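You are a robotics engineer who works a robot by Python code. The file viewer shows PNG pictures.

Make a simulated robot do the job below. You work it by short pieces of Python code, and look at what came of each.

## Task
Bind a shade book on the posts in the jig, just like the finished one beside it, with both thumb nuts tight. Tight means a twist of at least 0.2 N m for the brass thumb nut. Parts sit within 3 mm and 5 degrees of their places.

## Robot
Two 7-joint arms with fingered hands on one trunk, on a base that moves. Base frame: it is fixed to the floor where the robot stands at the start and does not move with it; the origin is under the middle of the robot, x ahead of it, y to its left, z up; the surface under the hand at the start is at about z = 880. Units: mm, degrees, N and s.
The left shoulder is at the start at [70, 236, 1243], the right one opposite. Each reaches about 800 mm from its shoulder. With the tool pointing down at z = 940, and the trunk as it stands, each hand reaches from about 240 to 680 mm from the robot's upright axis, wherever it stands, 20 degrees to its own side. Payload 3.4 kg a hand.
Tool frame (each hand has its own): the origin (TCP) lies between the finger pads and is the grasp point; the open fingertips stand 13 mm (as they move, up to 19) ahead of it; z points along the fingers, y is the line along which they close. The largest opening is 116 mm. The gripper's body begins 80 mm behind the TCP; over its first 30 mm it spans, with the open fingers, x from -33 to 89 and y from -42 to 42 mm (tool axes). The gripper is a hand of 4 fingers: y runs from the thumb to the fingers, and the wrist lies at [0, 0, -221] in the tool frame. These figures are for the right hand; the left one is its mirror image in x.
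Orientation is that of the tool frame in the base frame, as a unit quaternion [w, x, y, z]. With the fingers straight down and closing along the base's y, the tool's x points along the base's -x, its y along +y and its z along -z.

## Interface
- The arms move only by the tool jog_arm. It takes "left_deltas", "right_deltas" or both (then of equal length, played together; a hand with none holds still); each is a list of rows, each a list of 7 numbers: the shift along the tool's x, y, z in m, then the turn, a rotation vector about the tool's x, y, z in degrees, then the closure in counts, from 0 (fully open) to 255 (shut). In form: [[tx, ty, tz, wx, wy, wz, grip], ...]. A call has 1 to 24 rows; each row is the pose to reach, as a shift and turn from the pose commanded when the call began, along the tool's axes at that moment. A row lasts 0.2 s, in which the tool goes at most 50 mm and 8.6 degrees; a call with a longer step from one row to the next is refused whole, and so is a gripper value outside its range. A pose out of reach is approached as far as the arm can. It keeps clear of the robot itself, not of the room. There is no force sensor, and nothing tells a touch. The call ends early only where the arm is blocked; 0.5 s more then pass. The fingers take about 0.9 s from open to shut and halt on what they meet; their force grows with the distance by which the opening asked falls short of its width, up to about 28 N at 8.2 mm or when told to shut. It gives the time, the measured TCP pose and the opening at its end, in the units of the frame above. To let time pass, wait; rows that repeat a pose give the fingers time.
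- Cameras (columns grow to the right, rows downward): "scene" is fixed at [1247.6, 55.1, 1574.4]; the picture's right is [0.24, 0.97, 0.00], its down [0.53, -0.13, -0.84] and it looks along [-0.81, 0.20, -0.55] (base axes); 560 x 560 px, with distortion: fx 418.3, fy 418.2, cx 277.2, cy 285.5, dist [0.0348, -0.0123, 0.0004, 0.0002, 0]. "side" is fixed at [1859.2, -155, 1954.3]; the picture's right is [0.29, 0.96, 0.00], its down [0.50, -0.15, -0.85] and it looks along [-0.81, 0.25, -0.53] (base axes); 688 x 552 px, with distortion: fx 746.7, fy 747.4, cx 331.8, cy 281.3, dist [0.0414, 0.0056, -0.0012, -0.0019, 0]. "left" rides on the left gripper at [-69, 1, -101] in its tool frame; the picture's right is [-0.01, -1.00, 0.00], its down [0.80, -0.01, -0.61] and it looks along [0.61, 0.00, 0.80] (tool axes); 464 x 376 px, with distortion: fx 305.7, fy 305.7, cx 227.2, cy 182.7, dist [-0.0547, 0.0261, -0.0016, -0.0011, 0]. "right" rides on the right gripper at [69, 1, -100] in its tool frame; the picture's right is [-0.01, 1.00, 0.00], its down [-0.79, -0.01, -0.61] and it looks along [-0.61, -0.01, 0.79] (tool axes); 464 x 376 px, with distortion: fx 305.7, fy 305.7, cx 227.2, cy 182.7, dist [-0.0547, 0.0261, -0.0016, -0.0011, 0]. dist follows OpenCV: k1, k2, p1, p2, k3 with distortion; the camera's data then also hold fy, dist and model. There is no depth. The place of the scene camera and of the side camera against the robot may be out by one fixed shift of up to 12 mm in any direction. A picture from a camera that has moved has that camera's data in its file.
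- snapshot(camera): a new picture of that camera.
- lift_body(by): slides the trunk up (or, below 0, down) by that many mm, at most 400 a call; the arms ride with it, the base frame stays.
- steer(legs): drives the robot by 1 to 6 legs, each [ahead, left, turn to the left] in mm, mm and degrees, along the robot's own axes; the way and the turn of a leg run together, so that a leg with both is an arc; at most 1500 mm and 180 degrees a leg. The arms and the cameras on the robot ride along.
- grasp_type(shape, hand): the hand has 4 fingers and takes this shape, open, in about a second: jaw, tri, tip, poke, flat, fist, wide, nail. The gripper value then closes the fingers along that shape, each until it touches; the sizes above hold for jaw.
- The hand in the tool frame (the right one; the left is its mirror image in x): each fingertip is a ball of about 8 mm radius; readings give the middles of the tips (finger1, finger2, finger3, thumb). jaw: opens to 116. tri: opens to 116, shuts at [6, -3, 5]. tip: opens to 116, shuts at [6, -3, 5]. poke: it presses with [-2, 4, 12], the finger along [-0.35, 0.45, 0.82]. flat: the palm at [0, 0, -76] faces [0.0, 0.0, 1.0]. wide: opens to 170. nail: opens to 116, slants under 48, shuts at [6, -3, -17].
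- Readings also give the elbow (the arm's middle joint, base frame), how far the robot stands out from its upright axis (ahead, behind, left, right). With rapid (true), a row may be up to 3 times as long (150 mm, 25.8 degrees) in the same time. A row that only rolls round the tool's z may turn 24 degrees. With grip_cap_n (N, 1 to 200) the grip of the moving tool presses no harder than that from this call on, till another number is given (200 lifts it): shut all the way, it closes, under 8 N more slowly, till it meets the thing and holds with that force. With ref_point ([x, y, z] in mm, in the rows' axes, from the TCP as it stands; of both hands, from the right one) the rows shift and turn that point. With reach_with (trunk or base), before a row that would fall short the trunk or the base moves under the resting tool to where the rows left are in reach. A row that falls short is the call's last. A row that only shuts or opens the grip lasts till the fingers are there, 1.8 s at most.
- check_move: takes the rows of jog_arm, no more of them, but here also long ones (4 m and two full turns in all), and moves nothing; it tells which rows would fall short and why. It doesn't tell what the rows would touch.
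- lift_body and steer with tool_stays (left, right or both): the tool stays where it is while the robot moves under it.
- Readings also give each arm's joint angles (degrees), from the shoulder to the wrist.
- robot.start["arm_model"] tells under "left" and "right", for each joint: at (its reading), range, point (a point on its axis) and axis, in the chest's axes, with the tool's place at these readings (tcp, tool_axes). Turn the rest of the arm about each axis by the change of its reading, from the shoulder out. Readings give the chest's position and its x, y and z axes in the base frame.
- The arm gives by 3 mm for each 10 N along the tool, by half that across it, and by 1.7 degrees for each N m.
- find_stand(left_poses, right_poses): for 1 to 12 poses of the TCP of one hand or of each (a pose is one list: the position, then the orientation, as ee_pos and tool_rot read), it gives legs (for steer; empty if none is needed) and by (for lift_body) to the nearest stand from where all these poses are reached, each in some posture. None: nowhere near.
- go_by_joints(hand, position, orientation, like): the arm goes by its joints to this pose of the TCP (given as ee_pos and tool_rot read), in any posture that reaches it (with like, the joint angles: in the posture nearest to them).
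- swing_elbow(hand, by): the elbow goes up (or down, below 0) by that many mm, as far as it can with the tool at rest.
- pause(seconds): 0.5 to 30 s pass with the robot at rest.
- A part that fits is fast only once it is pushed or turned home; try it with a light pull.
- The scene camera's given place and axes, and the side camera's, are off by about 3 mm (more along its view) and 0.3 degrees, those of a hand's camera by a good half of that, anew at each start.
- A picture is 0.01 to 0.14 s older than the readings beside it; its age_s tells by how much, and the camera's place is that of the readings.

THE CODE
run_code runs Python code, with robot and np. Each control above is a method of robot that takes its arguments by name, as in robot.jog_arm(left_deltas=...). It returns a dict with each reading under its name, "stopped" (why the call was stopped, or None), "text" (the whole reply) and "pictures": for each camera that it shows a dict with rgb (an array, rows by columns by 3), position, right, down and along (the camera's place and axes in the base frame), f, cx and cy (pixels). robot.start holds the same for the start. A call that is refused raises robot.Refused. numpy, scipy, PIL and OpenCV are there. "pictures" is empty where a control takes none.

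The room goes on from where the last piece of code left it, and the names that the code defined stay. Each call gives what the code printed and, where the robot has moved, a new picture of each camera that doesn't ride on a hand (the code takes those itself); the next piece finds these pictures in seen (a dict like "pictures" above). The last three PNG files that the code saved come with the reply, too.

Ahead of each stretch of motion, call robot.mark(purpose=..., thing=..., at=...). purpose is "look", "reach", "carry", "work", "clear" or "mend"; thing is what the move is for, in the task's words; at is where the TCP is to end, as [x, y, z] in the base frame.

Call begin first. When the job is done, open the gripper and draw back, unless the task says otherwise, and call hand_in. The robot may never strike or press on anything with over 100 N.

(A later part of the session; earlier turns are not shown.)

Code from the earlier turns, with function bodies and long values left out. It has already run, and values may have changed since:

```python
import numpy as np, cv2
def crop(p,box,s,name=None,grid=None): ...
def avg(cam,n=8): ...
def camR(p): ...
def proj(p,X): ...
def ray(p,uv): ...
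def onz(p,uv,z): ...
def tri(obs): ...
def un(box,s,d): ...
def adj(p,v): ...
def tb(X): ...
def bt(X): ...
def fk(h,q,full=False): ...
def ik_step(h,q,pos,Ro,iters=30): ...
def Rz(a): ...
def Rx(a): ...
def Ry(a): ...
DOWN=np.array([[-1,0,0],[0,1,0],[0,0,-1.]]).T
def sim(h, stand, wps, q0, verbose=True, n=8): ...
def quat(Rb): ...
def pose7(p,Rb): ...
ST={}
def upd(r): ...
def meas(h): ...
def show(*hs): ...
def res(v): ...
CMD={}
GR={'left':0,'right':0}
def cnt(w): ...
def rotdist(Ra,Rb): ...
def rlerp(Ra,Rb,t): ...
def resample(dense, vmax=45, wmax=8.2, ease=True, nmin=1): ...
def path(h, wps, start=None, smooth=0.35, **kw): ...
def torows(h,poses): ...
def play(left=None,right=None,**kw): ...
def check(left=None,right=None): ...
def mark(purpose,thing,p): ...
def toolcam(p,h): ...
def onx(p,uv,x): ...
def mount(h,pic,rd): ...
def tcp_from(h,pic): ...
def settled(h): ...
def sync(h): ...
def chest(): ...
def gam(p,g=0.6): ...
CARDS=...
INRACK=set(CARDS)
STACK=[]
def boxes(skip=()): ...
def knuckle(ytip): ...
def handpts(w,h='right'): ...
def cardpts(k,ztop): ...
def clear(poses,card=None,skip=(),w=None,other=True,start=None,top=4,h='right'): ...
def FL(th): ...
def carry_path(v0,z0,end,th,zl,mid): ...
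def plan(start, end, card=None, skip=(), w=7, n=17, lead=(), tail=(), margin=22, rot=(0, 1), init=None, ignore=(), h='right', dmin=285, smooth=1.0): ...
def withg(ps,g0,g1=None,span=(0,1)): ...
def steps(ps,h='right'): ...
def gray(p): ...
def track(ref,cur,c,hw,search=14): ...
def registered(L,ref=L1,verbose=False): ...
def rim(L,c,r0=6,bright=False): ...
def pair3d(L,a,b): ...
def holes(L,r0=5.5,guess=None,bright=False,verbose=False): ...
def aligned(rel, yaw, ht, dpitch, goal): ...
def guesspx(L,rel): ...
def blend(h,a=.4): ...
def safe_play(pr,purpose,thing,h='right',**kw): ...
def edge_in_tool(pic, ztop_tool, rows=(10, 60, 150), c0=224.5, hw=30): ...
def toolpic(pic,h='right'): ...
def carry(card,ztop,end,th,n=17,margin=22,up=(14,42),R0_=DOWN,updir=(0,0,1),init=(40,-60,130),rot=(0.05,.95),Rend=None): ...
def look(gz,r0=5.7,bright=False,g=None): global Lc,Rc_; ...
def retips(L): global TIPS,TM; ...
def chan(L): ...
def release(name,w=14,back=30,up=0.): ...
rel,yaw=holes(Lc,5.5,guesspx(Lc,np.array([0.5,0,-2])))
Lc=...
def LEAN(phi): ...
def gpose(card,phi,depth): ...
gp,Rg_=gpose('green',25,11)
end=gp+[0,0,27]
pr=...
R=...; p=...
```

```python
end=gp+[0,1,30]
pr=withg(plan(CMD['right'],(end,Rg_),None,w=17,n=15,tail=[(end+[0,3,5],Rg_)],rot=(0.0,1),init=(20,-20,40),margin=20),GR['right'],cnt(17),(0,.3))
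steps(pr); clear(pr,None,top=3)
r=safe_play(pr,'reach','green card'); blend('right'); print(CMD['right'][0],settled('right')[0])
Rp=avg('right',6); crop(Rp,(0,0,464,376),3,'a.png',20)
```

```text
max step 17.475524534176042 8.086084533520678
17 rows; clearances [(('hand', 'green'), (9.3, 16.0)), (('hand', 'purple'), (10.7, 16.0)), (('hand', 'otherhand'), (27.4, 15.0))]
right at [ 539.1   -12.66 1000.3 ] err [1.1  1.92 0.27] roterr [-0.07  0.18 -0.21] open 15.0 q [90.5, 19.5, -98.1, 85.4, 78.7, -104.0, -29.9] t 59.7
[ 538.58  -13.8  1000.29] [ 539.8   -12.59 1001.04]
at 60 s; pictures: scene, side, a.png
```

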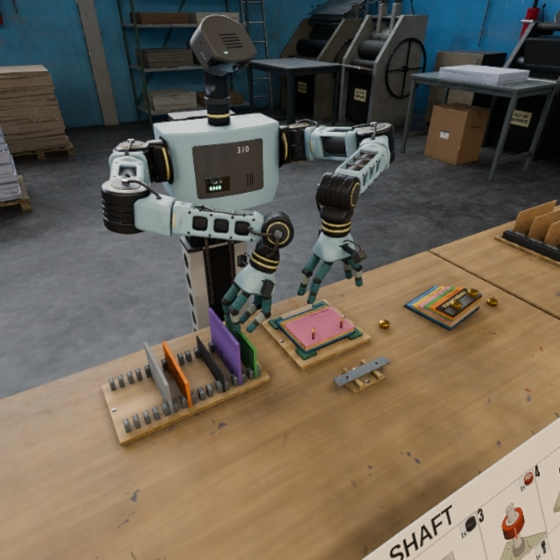

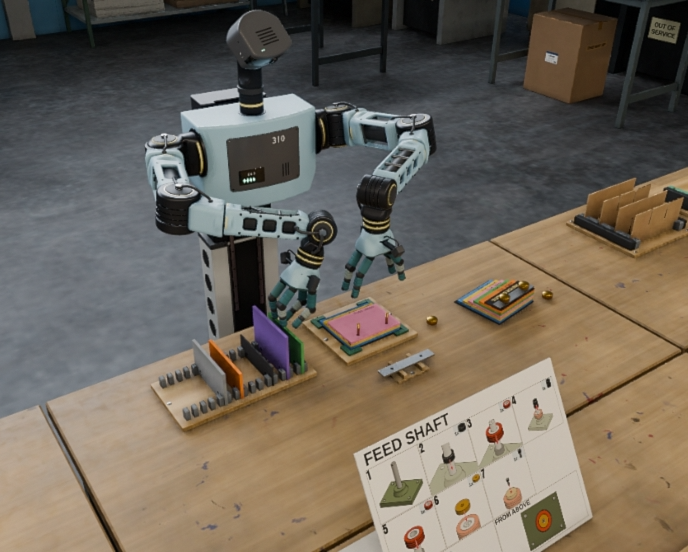

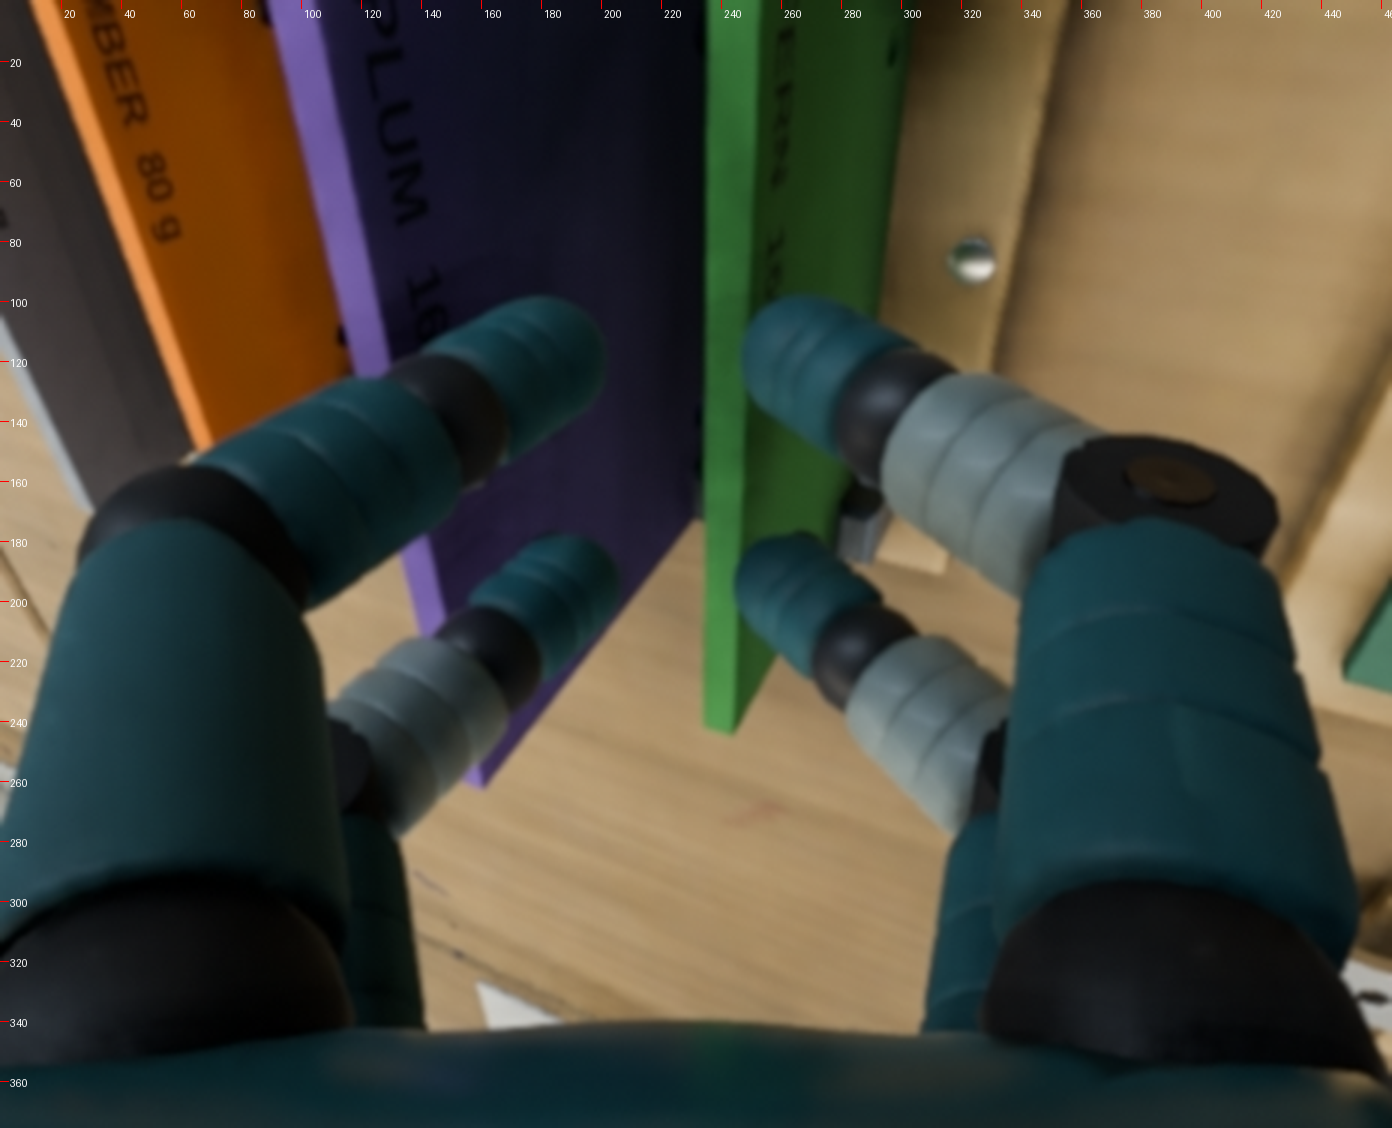

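```python
def rel_top(pic,uv,ztop):
    # point of a top edge at height ztop, relative to the TCP, in bench axes (camera corrected by 1 mm in tool y)
    p,R=CMD['right']; q=toolpic(pic); q['position']=q['position']+[0,1.0,0]
    o,d=ray(q,uv); o=R@o; d=R@d; zz=ztop-settled('right')[0][2]*.5-p[2]*.5
    return o+d*(zz-o[2])/d[2]
print('green',[rel_top(Rp,uv,976.5) for uv in [(235.5,5),(252.7,5),(234.2,242.5),(244.3,244)]])
print('purple',[rel_top(Rp,uv,1009) for uv in [(90.5,5),(106,5),(154,260),(160.5,262)]])
print(ST['right_fingertips'])
```

```text
green [array([-54.32,  -6.37, -24.16]), array([-54.62,   0.21, -24.16]), array([ 71.  ,  -6.14, -24.16]), array([ 69.26,   0.4 , -24.16])]
purple [array([-56.63, -42.55,   8.34]), array([-56.86, -36.  ,   8.34]), array([ 68.96, -41.15,   8.34]), array([ 68.29, -36.62,   8.34])]
[[18.7, 16.8, 4.7], [-18.7, 16.5, 5.7], [-18.9, -16.7, 4.6], [18.3, -15.6, 4.7]]
at 60 s; pictures: none, as the robot has not moved
```

```python
p=CMD['right'][0]; gp=np.array([p[0]-2,p[1]-0.9,970.2])
pr=path('right',[((gp[0],gp[1],990),Rg_),(gp,Rg_)],vmax=10); pr+=[(gp,Rg_,255)]
r=safe_play(pr,'reach','green card',grip_cap_n=10); print(ST['right_fingertips'])
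Rg=avg('right',6); crop(Rg,(0,0,464,376),3,'a.png',20)
mid=gpose('green',25,11)[0]+5*LEAN(25)[:,2]
for lift,phi in [(5,22),(10,19),(15,16),(20,12),(25,9),(30,6),(35,3),(40,0)]:
    R=LEAN(phi); print(lift,phi,end=' '); clear([(mid+[0,0,lift]-5*R[:,2],R,0)],None,w=5,skip=('green',),top=1)
```

```text
right at [536.51 -15.01 969.5 ] err [-0.07 -0.31 -0.7 ] roterr [ 0.03  0.05 -0.19] open 5.2 q [87.4, 19.6, -99.5, 85.1, 76.3, -101.3, -29.1] t 61.9
[[18.8, 9.8, 5.4], [-19.2, 9.8, 3.9], [-19.0, -9.7, 5.2], [18.9, -10.0, 4.1]]
5 22 1 rows; clearances [(('hand', 'purple'), (5.9, 0.0))]
10 19 1 rows; clearances [(('hand', 'purple'), (5.2, 0.0))]
15 16 1 rows; clearances [(('hand', 'purple'), (4.6, 0.0))]
20 12 1 rows; clearances [(('hand', 'purple'), (4.5, 0.0))]
25 9 1 rows; clearances [(('hand', 'purple'), (4.5, 0.0))]
30 6 1 rows; clearances [(('hand', 'purple'), (5.5, 0.0))]
35 3 1 rows; clearances [(('hand', 'purple'), (7.1, 0.0))]
40 0 1 rows; clearances [(('hand', 'purple'), (8.4, 0.0))]
at 62 s; pictures: scene, side, a.png
```

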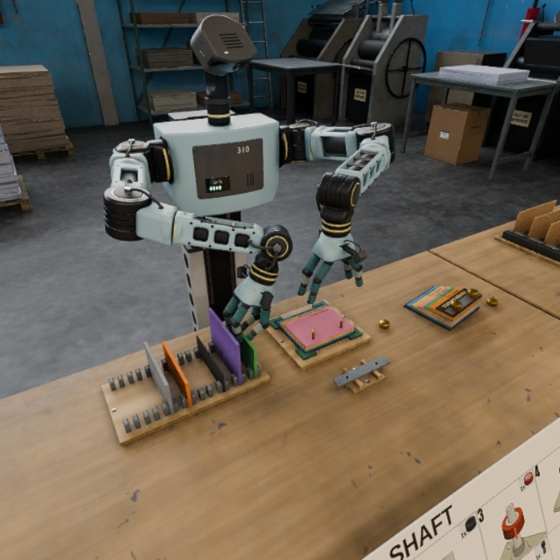

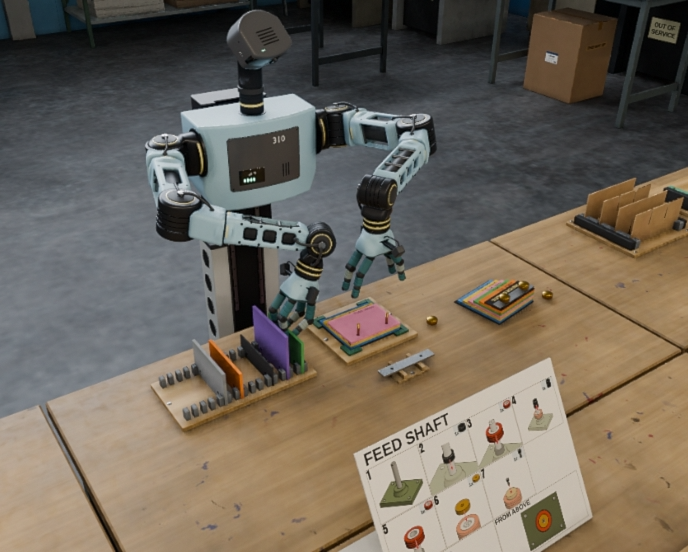

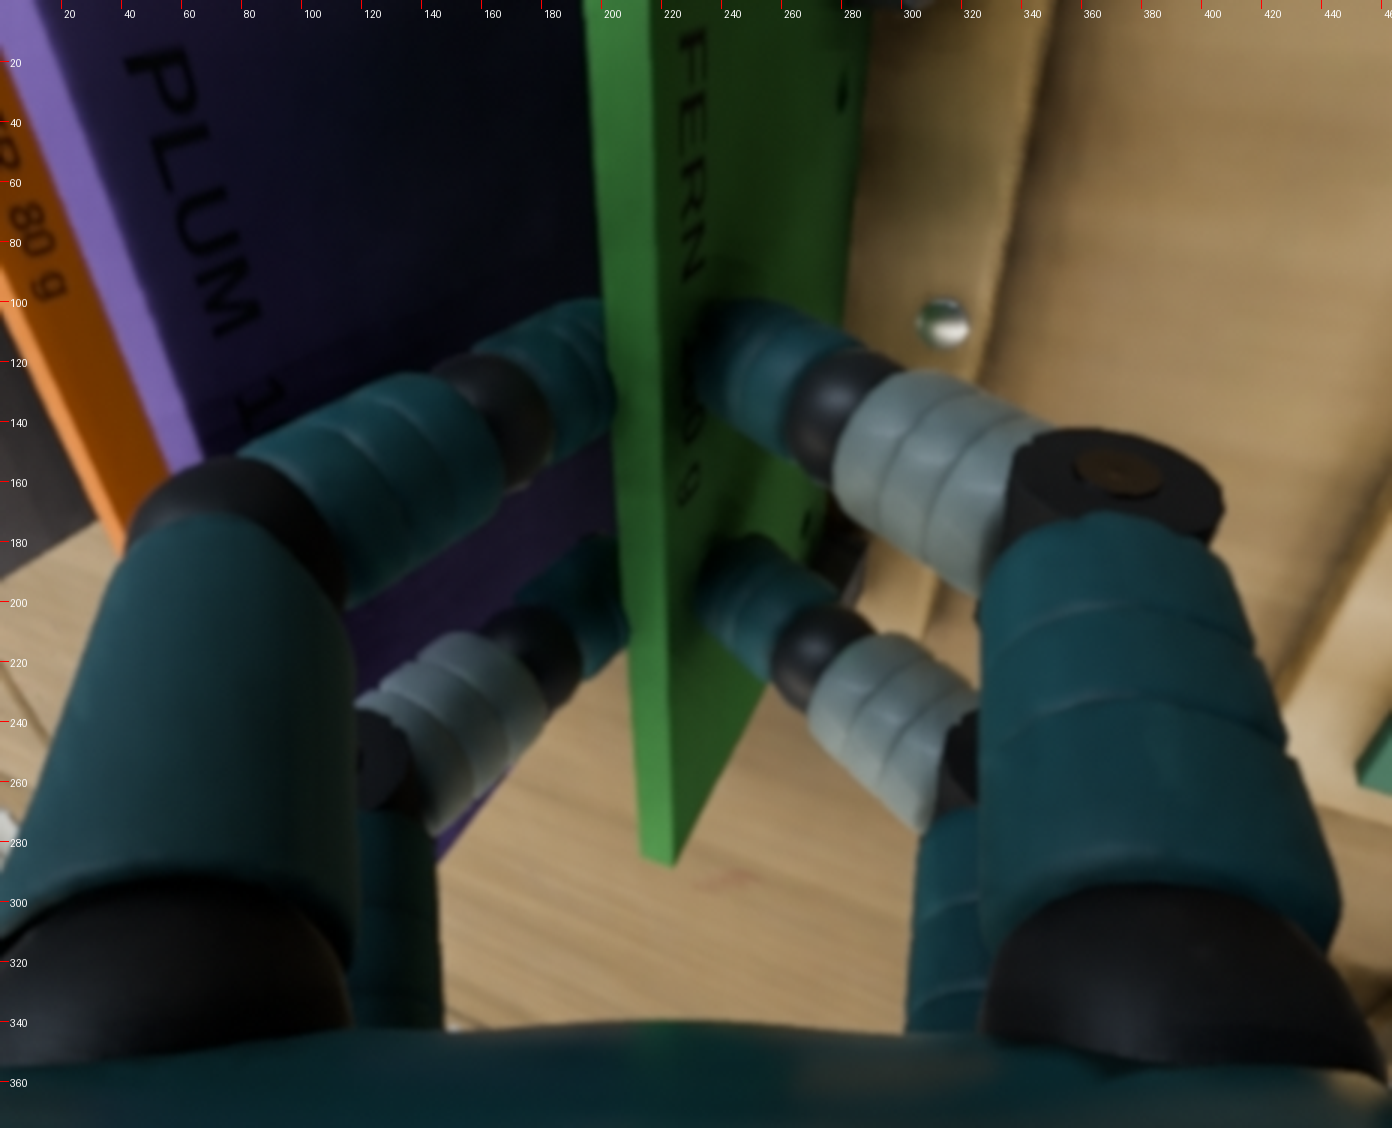

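```python
mid=CMD['right'][0]+5*CMD['right'][1][:,2]
pr=[(mid+[0,dv,lift]-5*LEAN(phi)[:,2],LEAN(phi),255) for lift,phi,dv in [(6,22,0),(14,17,0),(23,11,0),(34,6,1),(44,3,3)]]
clear(pr,None,w=5,skip=('green',),top=2)
r=safe_play(pr,'carry','green card'); print(ST['right_fingertips'])
Rg=avg('right',6); crop(Rg,(0,0,464,376),3,'a.png',20)
```

```text
5 rows; clearances [(('hand', 'purple'), (5.6, 1.3)), (('hand', 'otherhand'), (33.2, 0.0))]
right at [ 535.82  -13.13 1013.9 ] err [-0.76  0.42 -0.76] roterr [-0.49 -0.05  0.25] open 4.7 q [88.9, 34.4, -89.6, 94.2, 86.8, -92.5, -35.5] t 64.3
[[18.8, 9.8, 5.4], [-18.8, 9.9, 5.0], [-19.4, -7.9, 4.2], [19.3, -9.8, 3.0]]
at 64 s; pictures: scene, side, a.png
```

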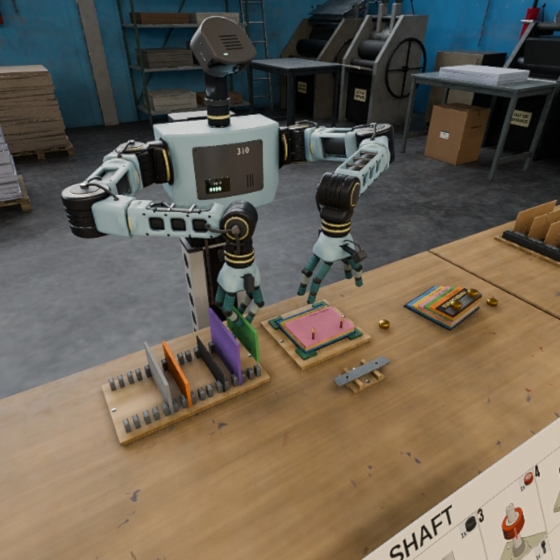

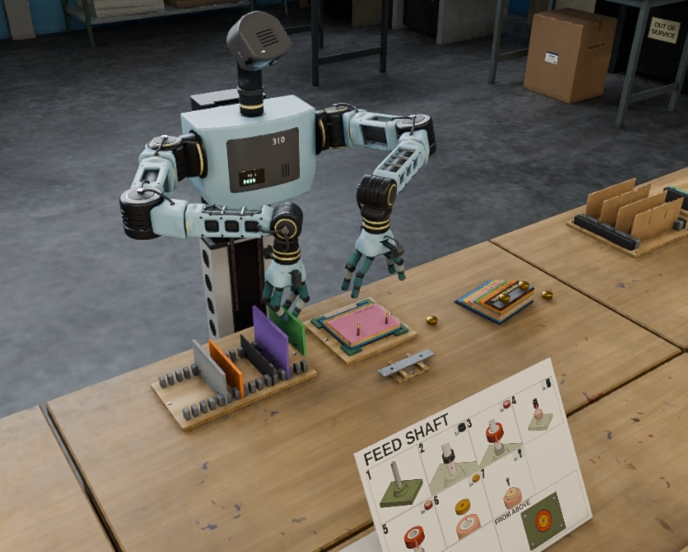

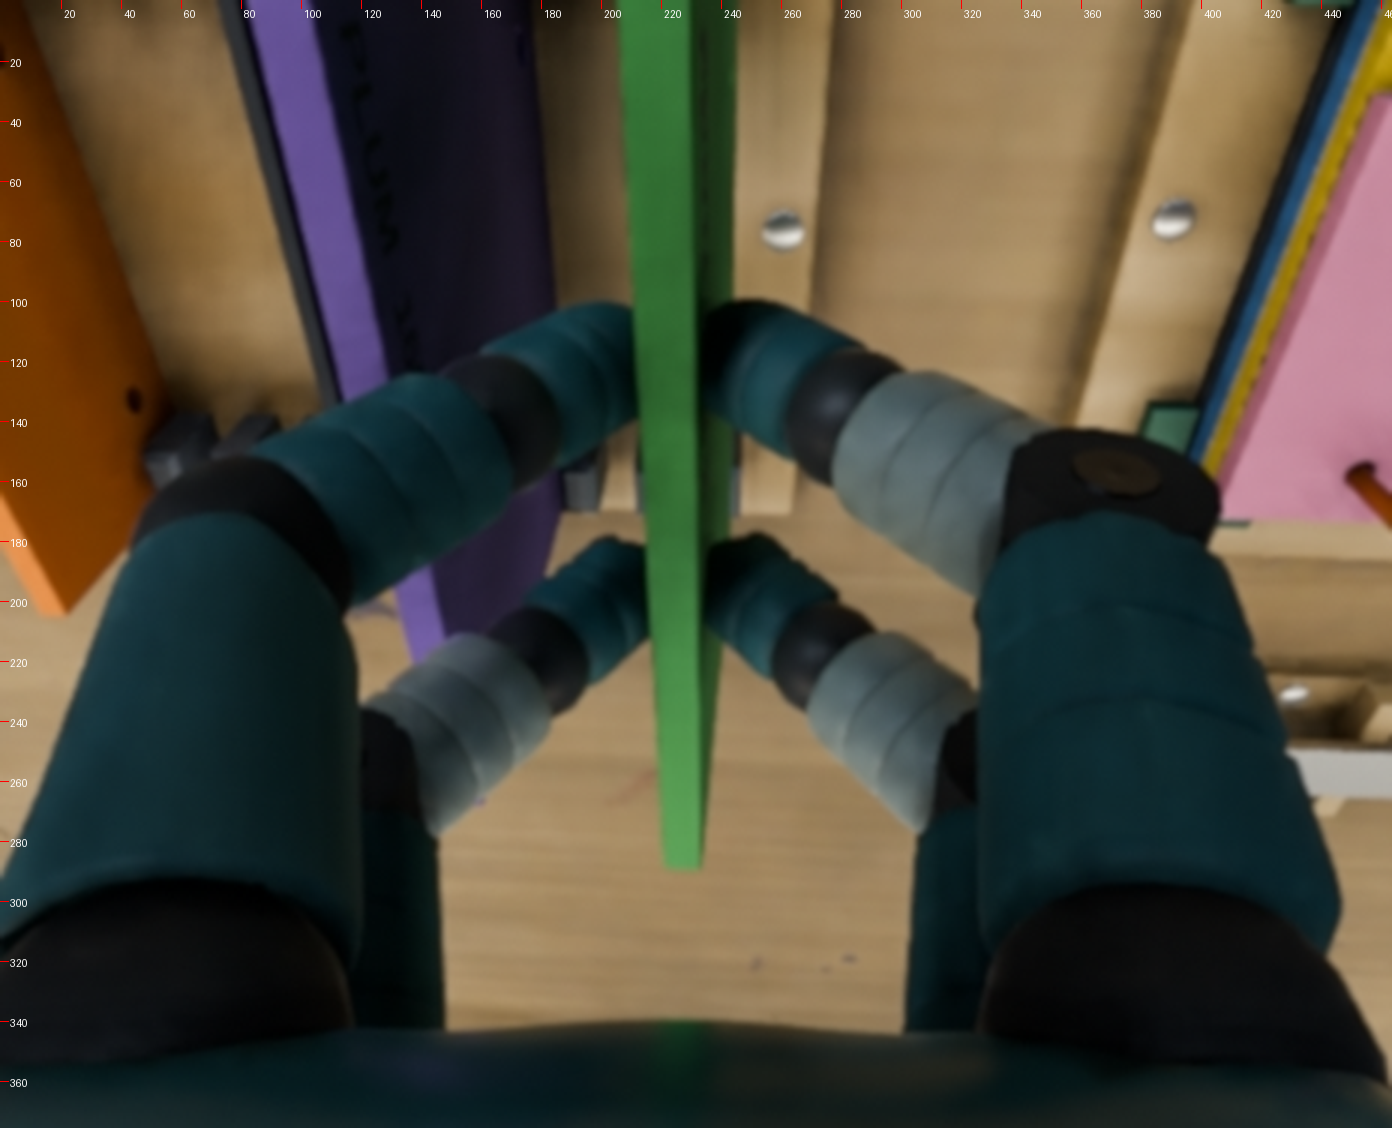

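```python
INRACK.discard('green'); blend('right')
def carry2(card,ztop,end,Rf,n,margin=22,init=(20,-20,40),rot=(0,.97),lead=()):
    end=np.array(end,float)
    pr=withg(plan(CMD['right'],(end,Rf),cardpts(card,ztop),skip=(card,),n=n,lead=lead,tail=[(end+[-2,-7,5],Rf)],rot=rot,init=init,margin=margin,w=2),255)
    steps(pr); clear(pr,cardpts(card,ztop),skip=(card,),w=2,top=6); return pr
def valid(pr,h='right'):
    seq=[CMD[h]]+[q[:2] for q in pr]
    return max(np.linalg.norm(b[0]-a[0]) for a,b in zip(seq,seq[1:]))<49.5 and max(rotdist(a[1],b[1]) for a,b in zip(seq,seq[1:]))<8.55
pr=carry2('green',-6.5,(526,194.5,977),FL(10),n=15)
for p,R,g in pr: print(p,R[:,2])
print(robot.check_move(right_deltas=torows('right',pr))['text'])
```

```text
max step 14.412097271820034 7.485271008588792
17 rows; clearances [(('card', 'post234.5'), (11.1, 16.0)), (('card', 'post150.5'), (11.2, 16.0)), (('hand', 'st_pink'), (21.3, 16.0)), (('card', 'st_pink'), (22.0, 5.0)), (('hand', 'st_yellow'), (23.5, 16.0)), (('hand', 'purple'), (25.5, 0.0))]
[ 533.75   -1.16 1016.87] [ 0.07  0.01 -1.  ]
[ 530.97   11.27 1019.05] [ 0.15  0.08 -0.99]
[ 528.23   23.86 1021.07] [ 0.23  0.13 -0.97]
[ 525.55   36.68 1022.85] [ 0.31  0.18 -0.93]
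[ 522.97   49.77 1024.3 ] [ 0.39  0.22 -0.9 ]
[ 520.56   63.15 1025.34] [ 0.47  0.25 -0.85]
[ 518.4    76.8  1025.85] [ 0.55  0.26 -0.79]
[ 516.58   90.67 1025.73] [ 0.63  0.27 -0.73]
[ 515.23  104.64 1024.88] [ 0.7   0.27 -0.66]
[ 514.49  118.57 1023.14] [ 0.77  0.25 -0.59]
[ 514.5   132.28 1020.37] [ 0.83  0.23 -0.52]
[ 515.45  145.54 1016.38] [ 0.88  0.19 -0.44]
[ 517.11  158.03 1010.78] [ 0.92  0.15 -0.36]
[ 519.27  169.39 1003.13] [ 0.95  0.1  -0.29]
[521.71 179.28 992.93] [ 0.98  0.03 -0.21]
[524.  187.5 982. ] [ 0.98  0.   -0.17]
[526.  194.5 977. ] [ 0.98  0.   -0.17]
every row is in reach
right fingertips at the last pose, as now bent (base frame): [[447.0, 359.0, 986.0], [458.0, 322.0, 986.0], [454.0, 321.0, 968.0], [443.0, 357.0, 967.0]]
at 64 s; pictures: scene, side
```

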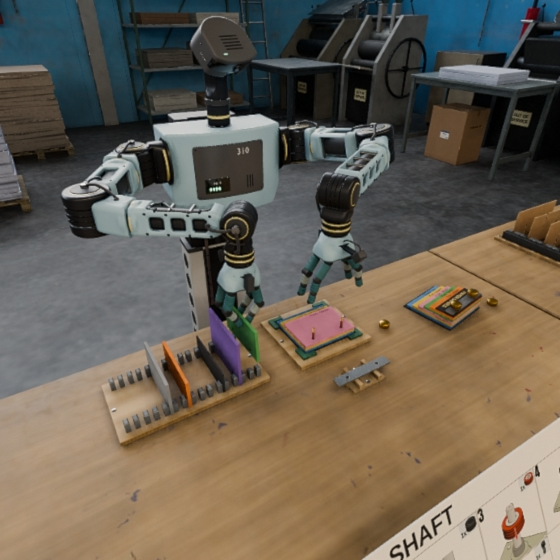

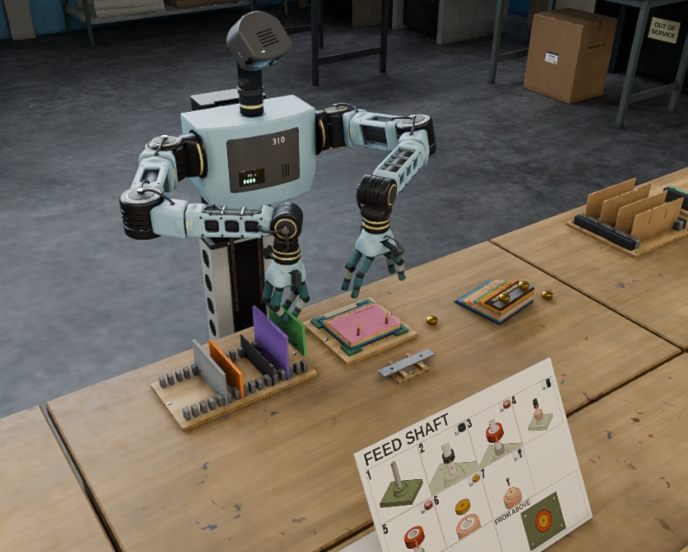

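```python
r=safe_play(pr,'carry','green card',grip_cap_n=200)
rel,yaw=look(17)
```

```text
right at [526.08 193.53 976.6 ] err [ 0.08 -0.97 -0.4 ] roterr [ 0.13 -0.1  -0.11] open 5.6 q [49.1, 8.2, -99.5, 101.7, -32.9, -93.0, 95.2] t 68.7
px [289.77  92.82] 6.07 [159.46  92.  ] 6.08 top-face mid rel tips [ 1.08 -1.62 18.63] yaw 0.24
at 69 s; pictures: scene, side, a.png, b.png
```

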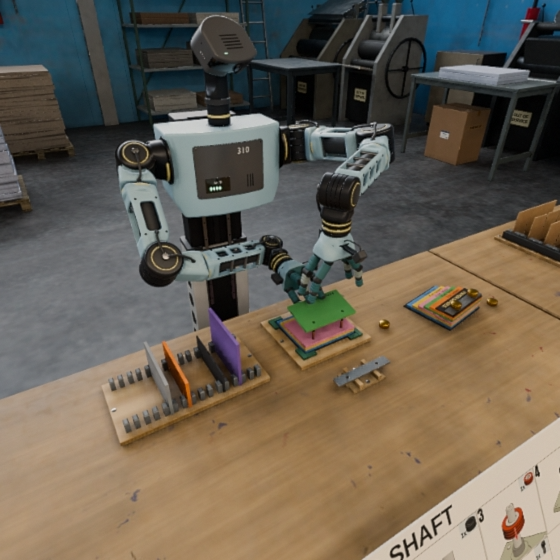

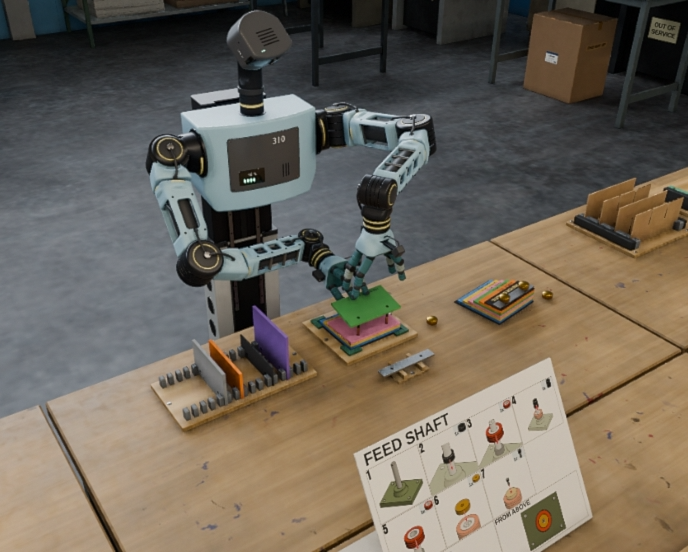

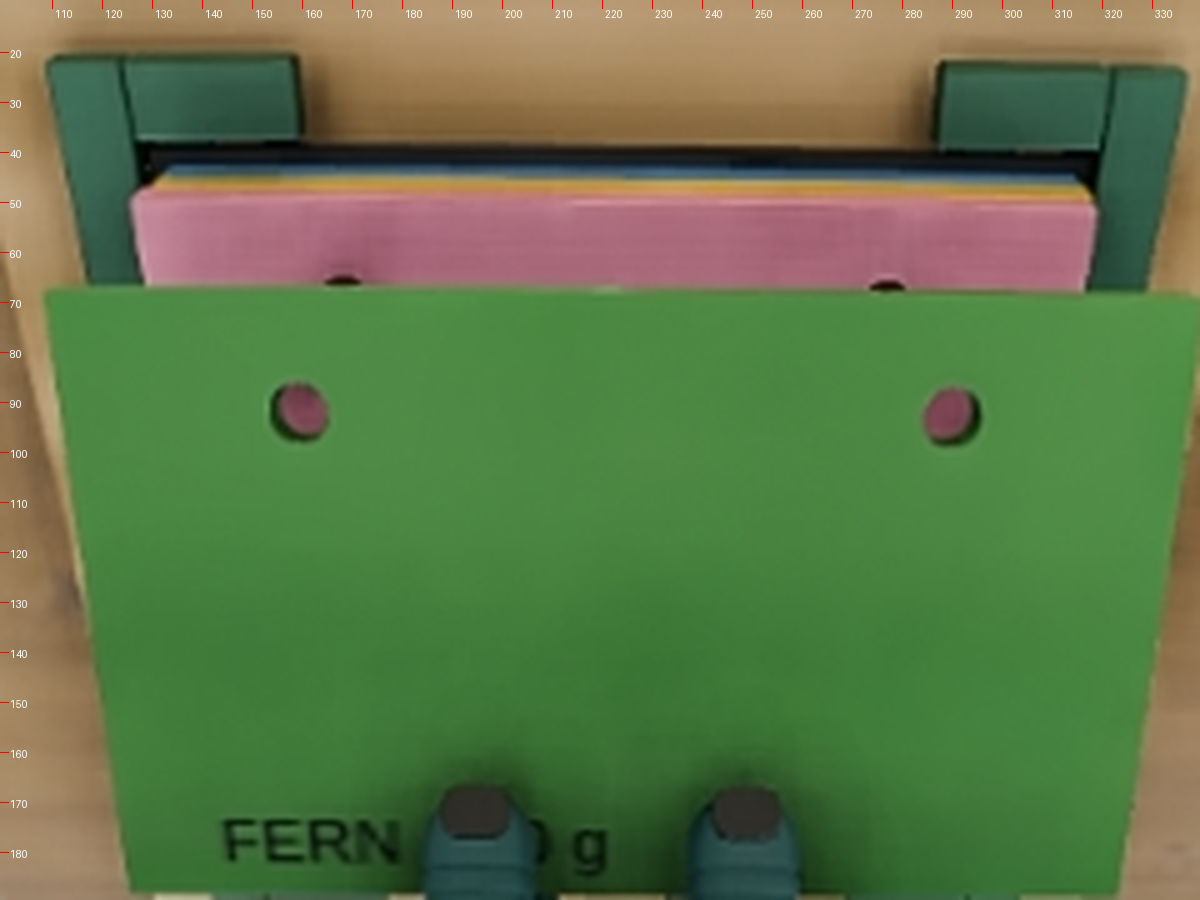

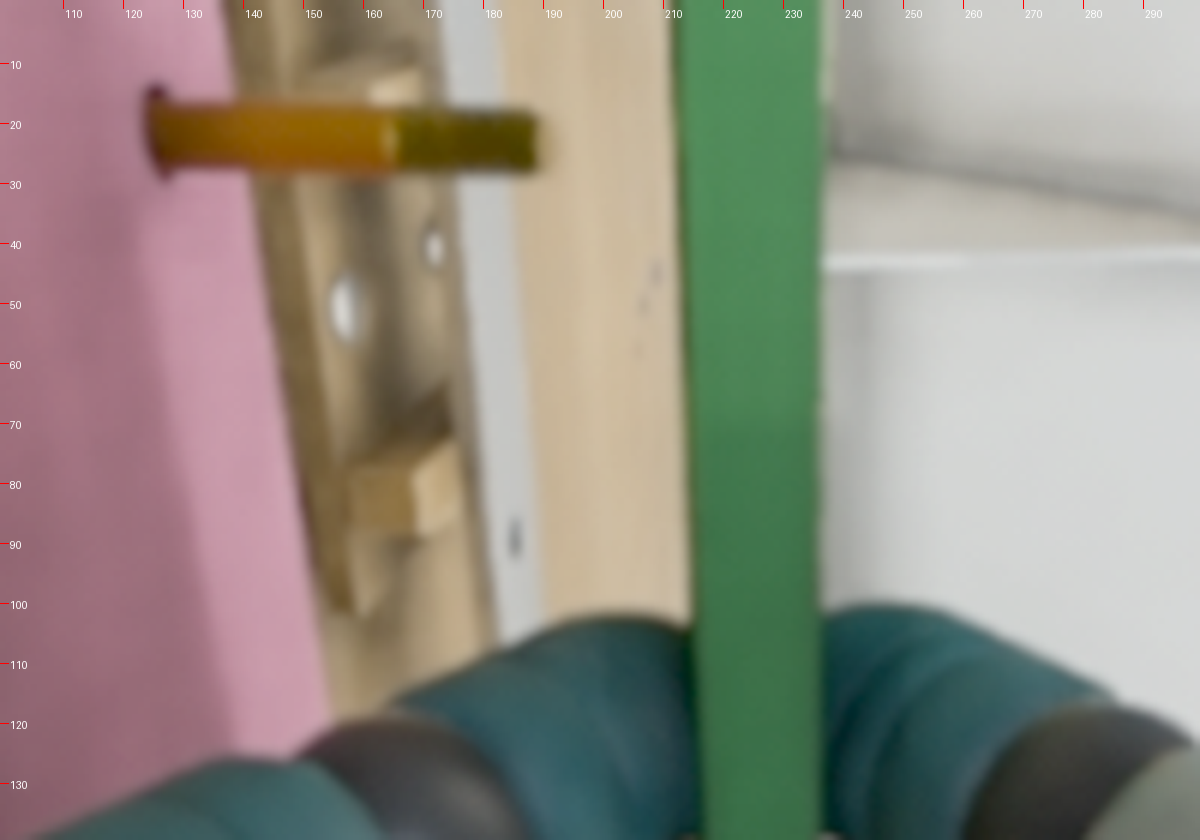

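```python
HT=(0,1.5,63)
pe,Re=aligned(rel,yaw,HT,0,(1.1,0,rel[2]))
pr=[(pe-[0,0,d],Re,255) for d in (2.5,6,8.5)]
r=safe_play(pr,'carry','green card')
rel,yaw=look(10)
```

```text
right at [525.6  197.12 968.5 ] err [-0.42  0.75  0.  ] roterr [-0.1  -0.07  0.14] open 5.6 q [48.3, 7.5, -99.9, 100.0, -33.6, -92.5, 96.0] t 69.7
px [284.4   89.57] 5.81 [158.18  88.27] 5.77 top-face mid rel tips [ 0.47  0.65 11.01] yaw -0.04
at 70 s; pictures: scene, side, a.png, b.png
```

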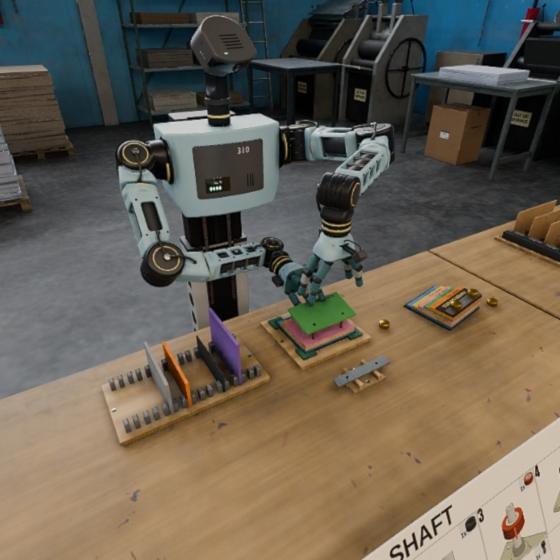

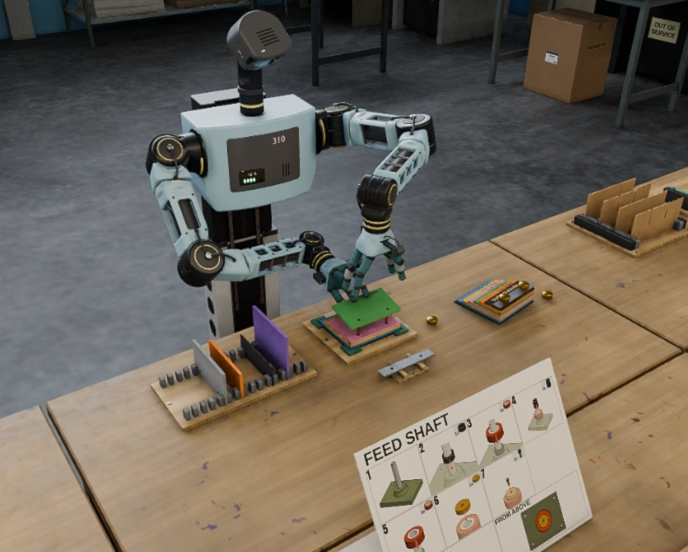

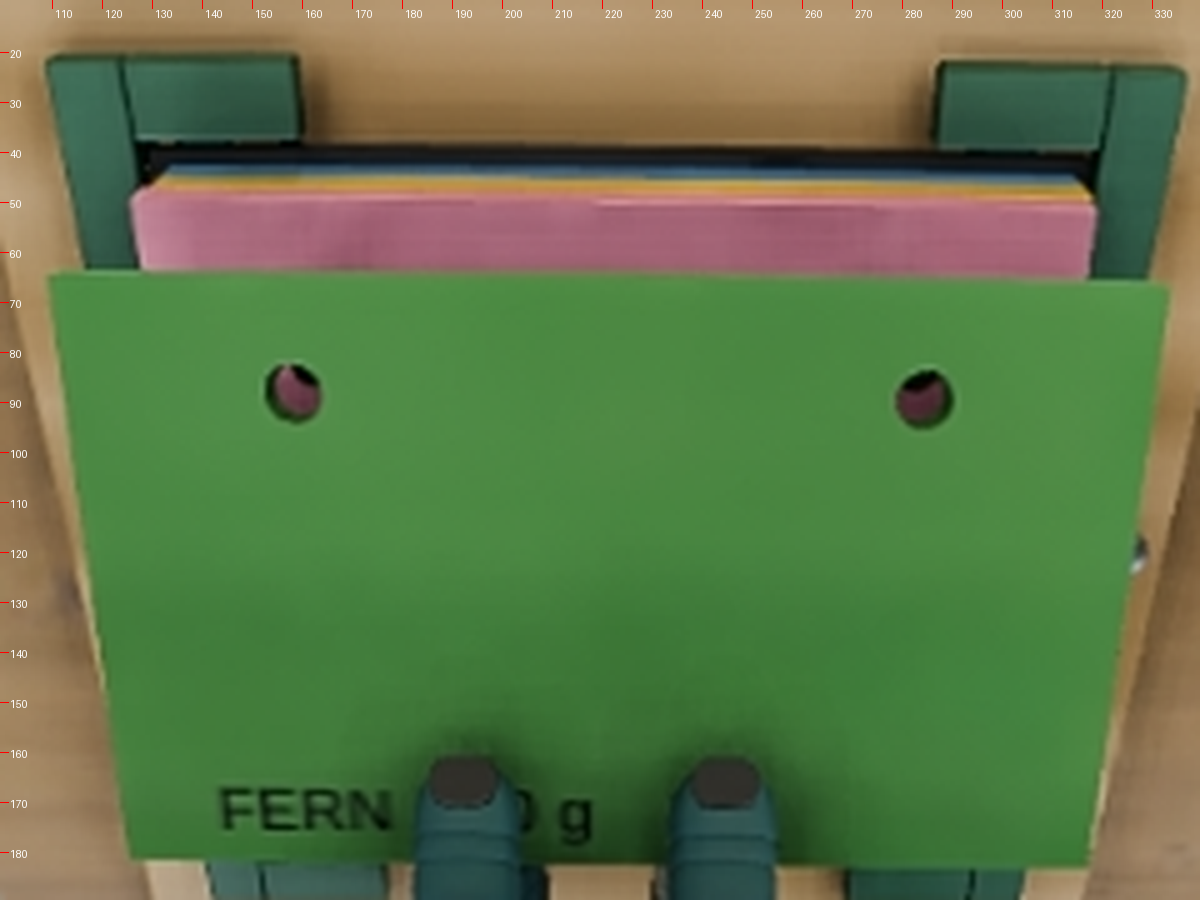

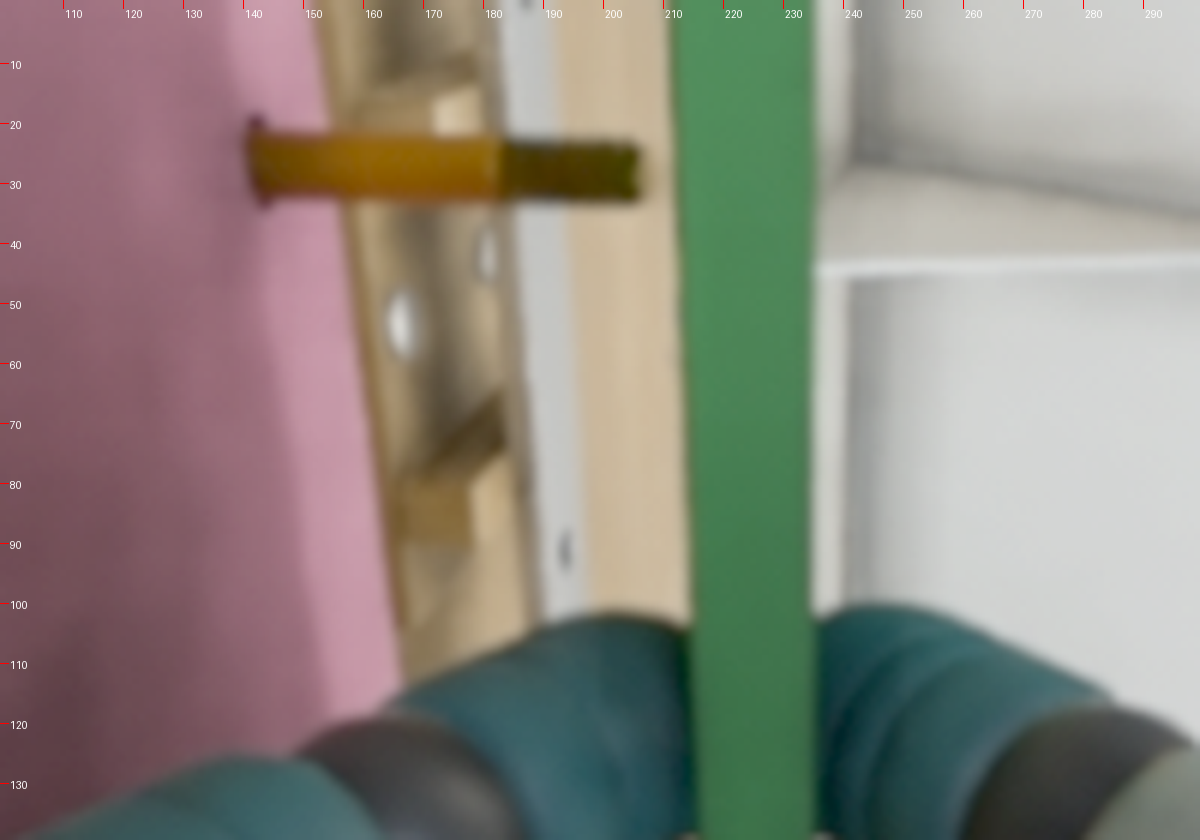

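```python
p,R=CMD['right']; d=np.array([.65,-.5,0])
pr=[(p+d-[0,0,1.5],R,255),(p+d-[0,0,4],R,255),(p+d-[0,0,6.5],R,255),(p+d+[.2,0,-8],Ry(1)@R,255),(p+d+[.4,0,-8.5],Ry(3)@R,255)]
clear([(p+[0,0,-.5],R,g) for p,R,g in pr[-3:]],None,w=14)
r=safe_play(pr,'carry','green card')
rel,yaw=look(0,g=guesspx(Lc,np.array([1,0,0])))
```

```text
3 rows; clearances [(('hand', 'st_yellow'), (3.7, 1.0)), (('hand', 'st_pink'), (5.4, 1.0)), (('hand', 'st_blue'), (10.6, 1.0)), (('hand', 'cover'), (17.6, 1.0))]
right at [525.65 196.58 960.4 ] err [-1.43  0.71  0.4 ] roterr [ 0.14 -0.25 -0.01] open 5.5 q [47.6, 7.5, -98.7, 99.9, -31.2, -91.6, 95.3] t 71.0
px [281.78  84.03] 5.57 [159.87  82.36] 5.52 top-face mid rel tips [1.33 0.66 1.74] yaw -0.24
at 71 s; pictures: scene, side, a.png, b.png
```

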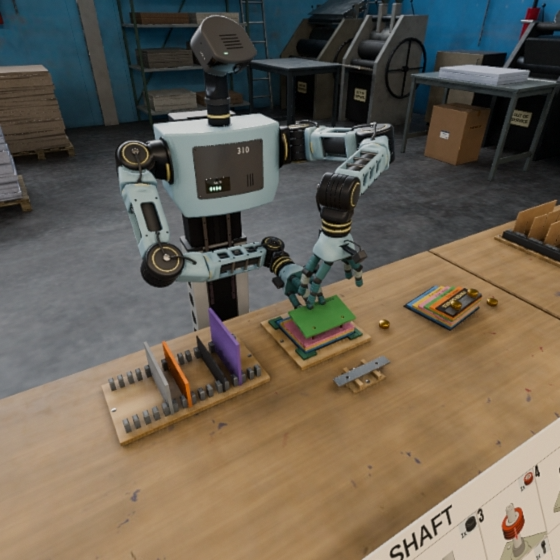

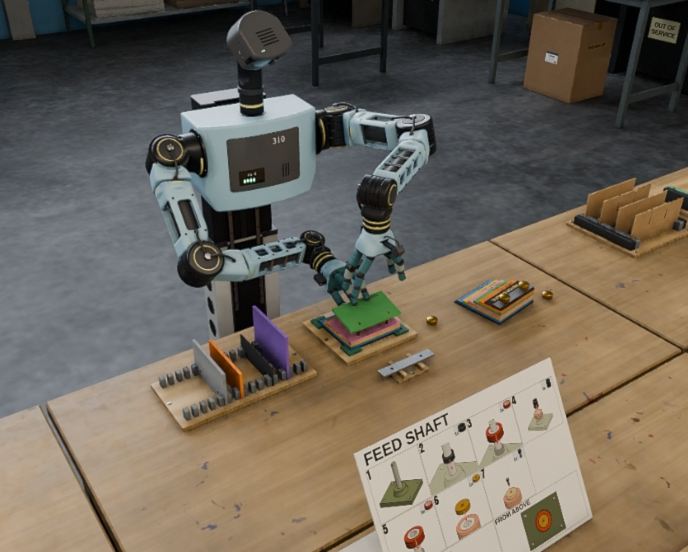

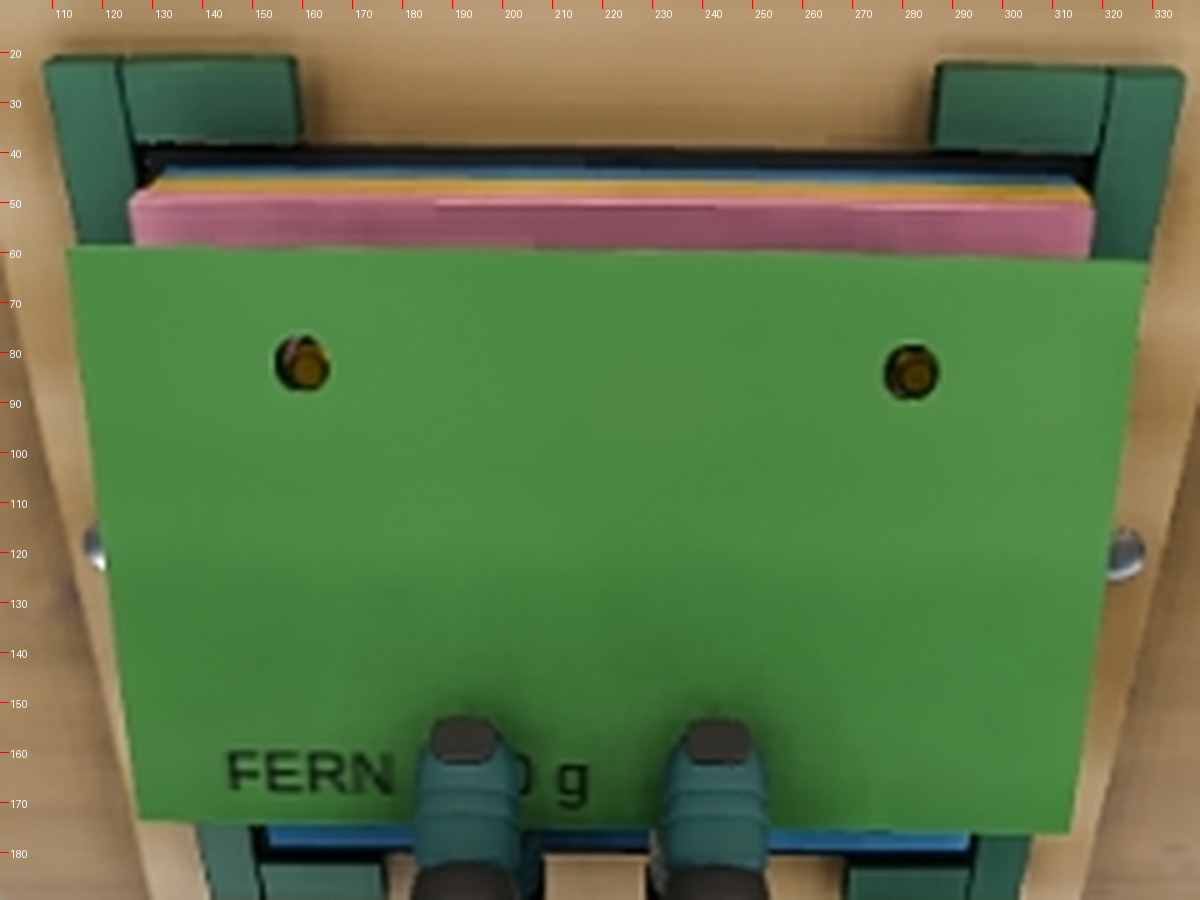

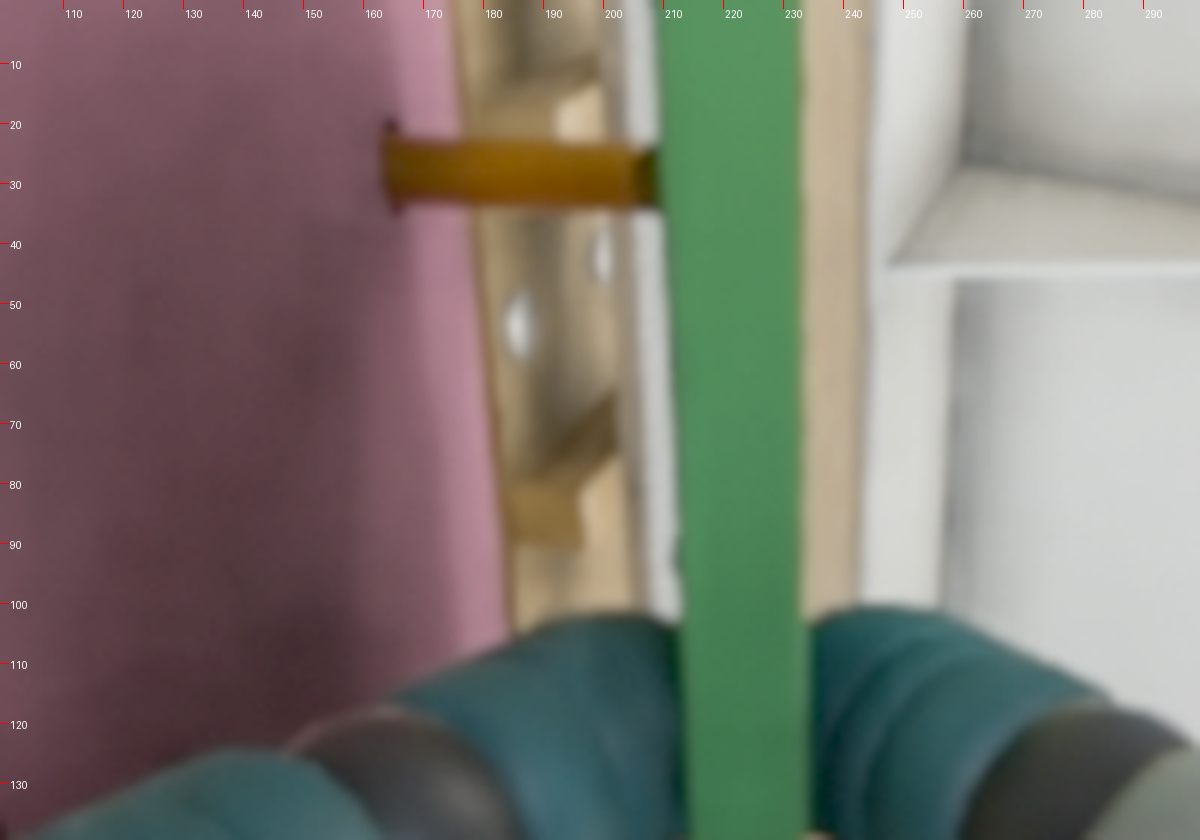

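```python
r=release('green card',up=0.); STACK.append('green'); blend('right')
Lc=avg('left',6); crop(Lc,(100,10,340,200),5,'a.png',10)
for phi in (16,19,22):
    p,R=gpose('orange',phi,10); print(phi,end=' ')
    clear([(p+[0,0,d],R,0) for d in (30,20,10,0)],None,w=16,top=3)
```

```text
7 rows; clearances [(('hand', 'st_yellow'), (5.6, 1.0)), (('hand', 'st_pink'), (6.8, 1.0)), (('hand', 'st_blue'), (12.1, 1.0)), (('hand', 'cover'), (19.1, 1.0))]
right at [496.06 196.9  964.5 ] err [-1.01  1.02 -1.5 ] roterr [ 0.24 -0.09  0.16] open 17.8 q [46.6, 7.8, -100.8, 104.9, -32.7, -96.7, 94.4] t 73.4
16 4 rows; clearances [(('hand', 'gray'), (3.0, 3.0)), (('hand', 'orange'), (3.9, 3.0)), (('hand', 'black'), (29.6, 3.0))]
19 4 rows; clearances [(('hand', 'orange'), (3.6, 1.7)), (('hand', 'gray'), (4.8, 3.0)), (('hand', 'black'), (26.5, 3.0))]
22 4 rows; clearances [(('hand', 'orange'), (3.3, 1.7)), (('hand', 'gray'), (6.6, 3.0)), (('hand', 'black'), (23.3, 3.0))]
at 73 s; pictures: scene, side, a.png
```

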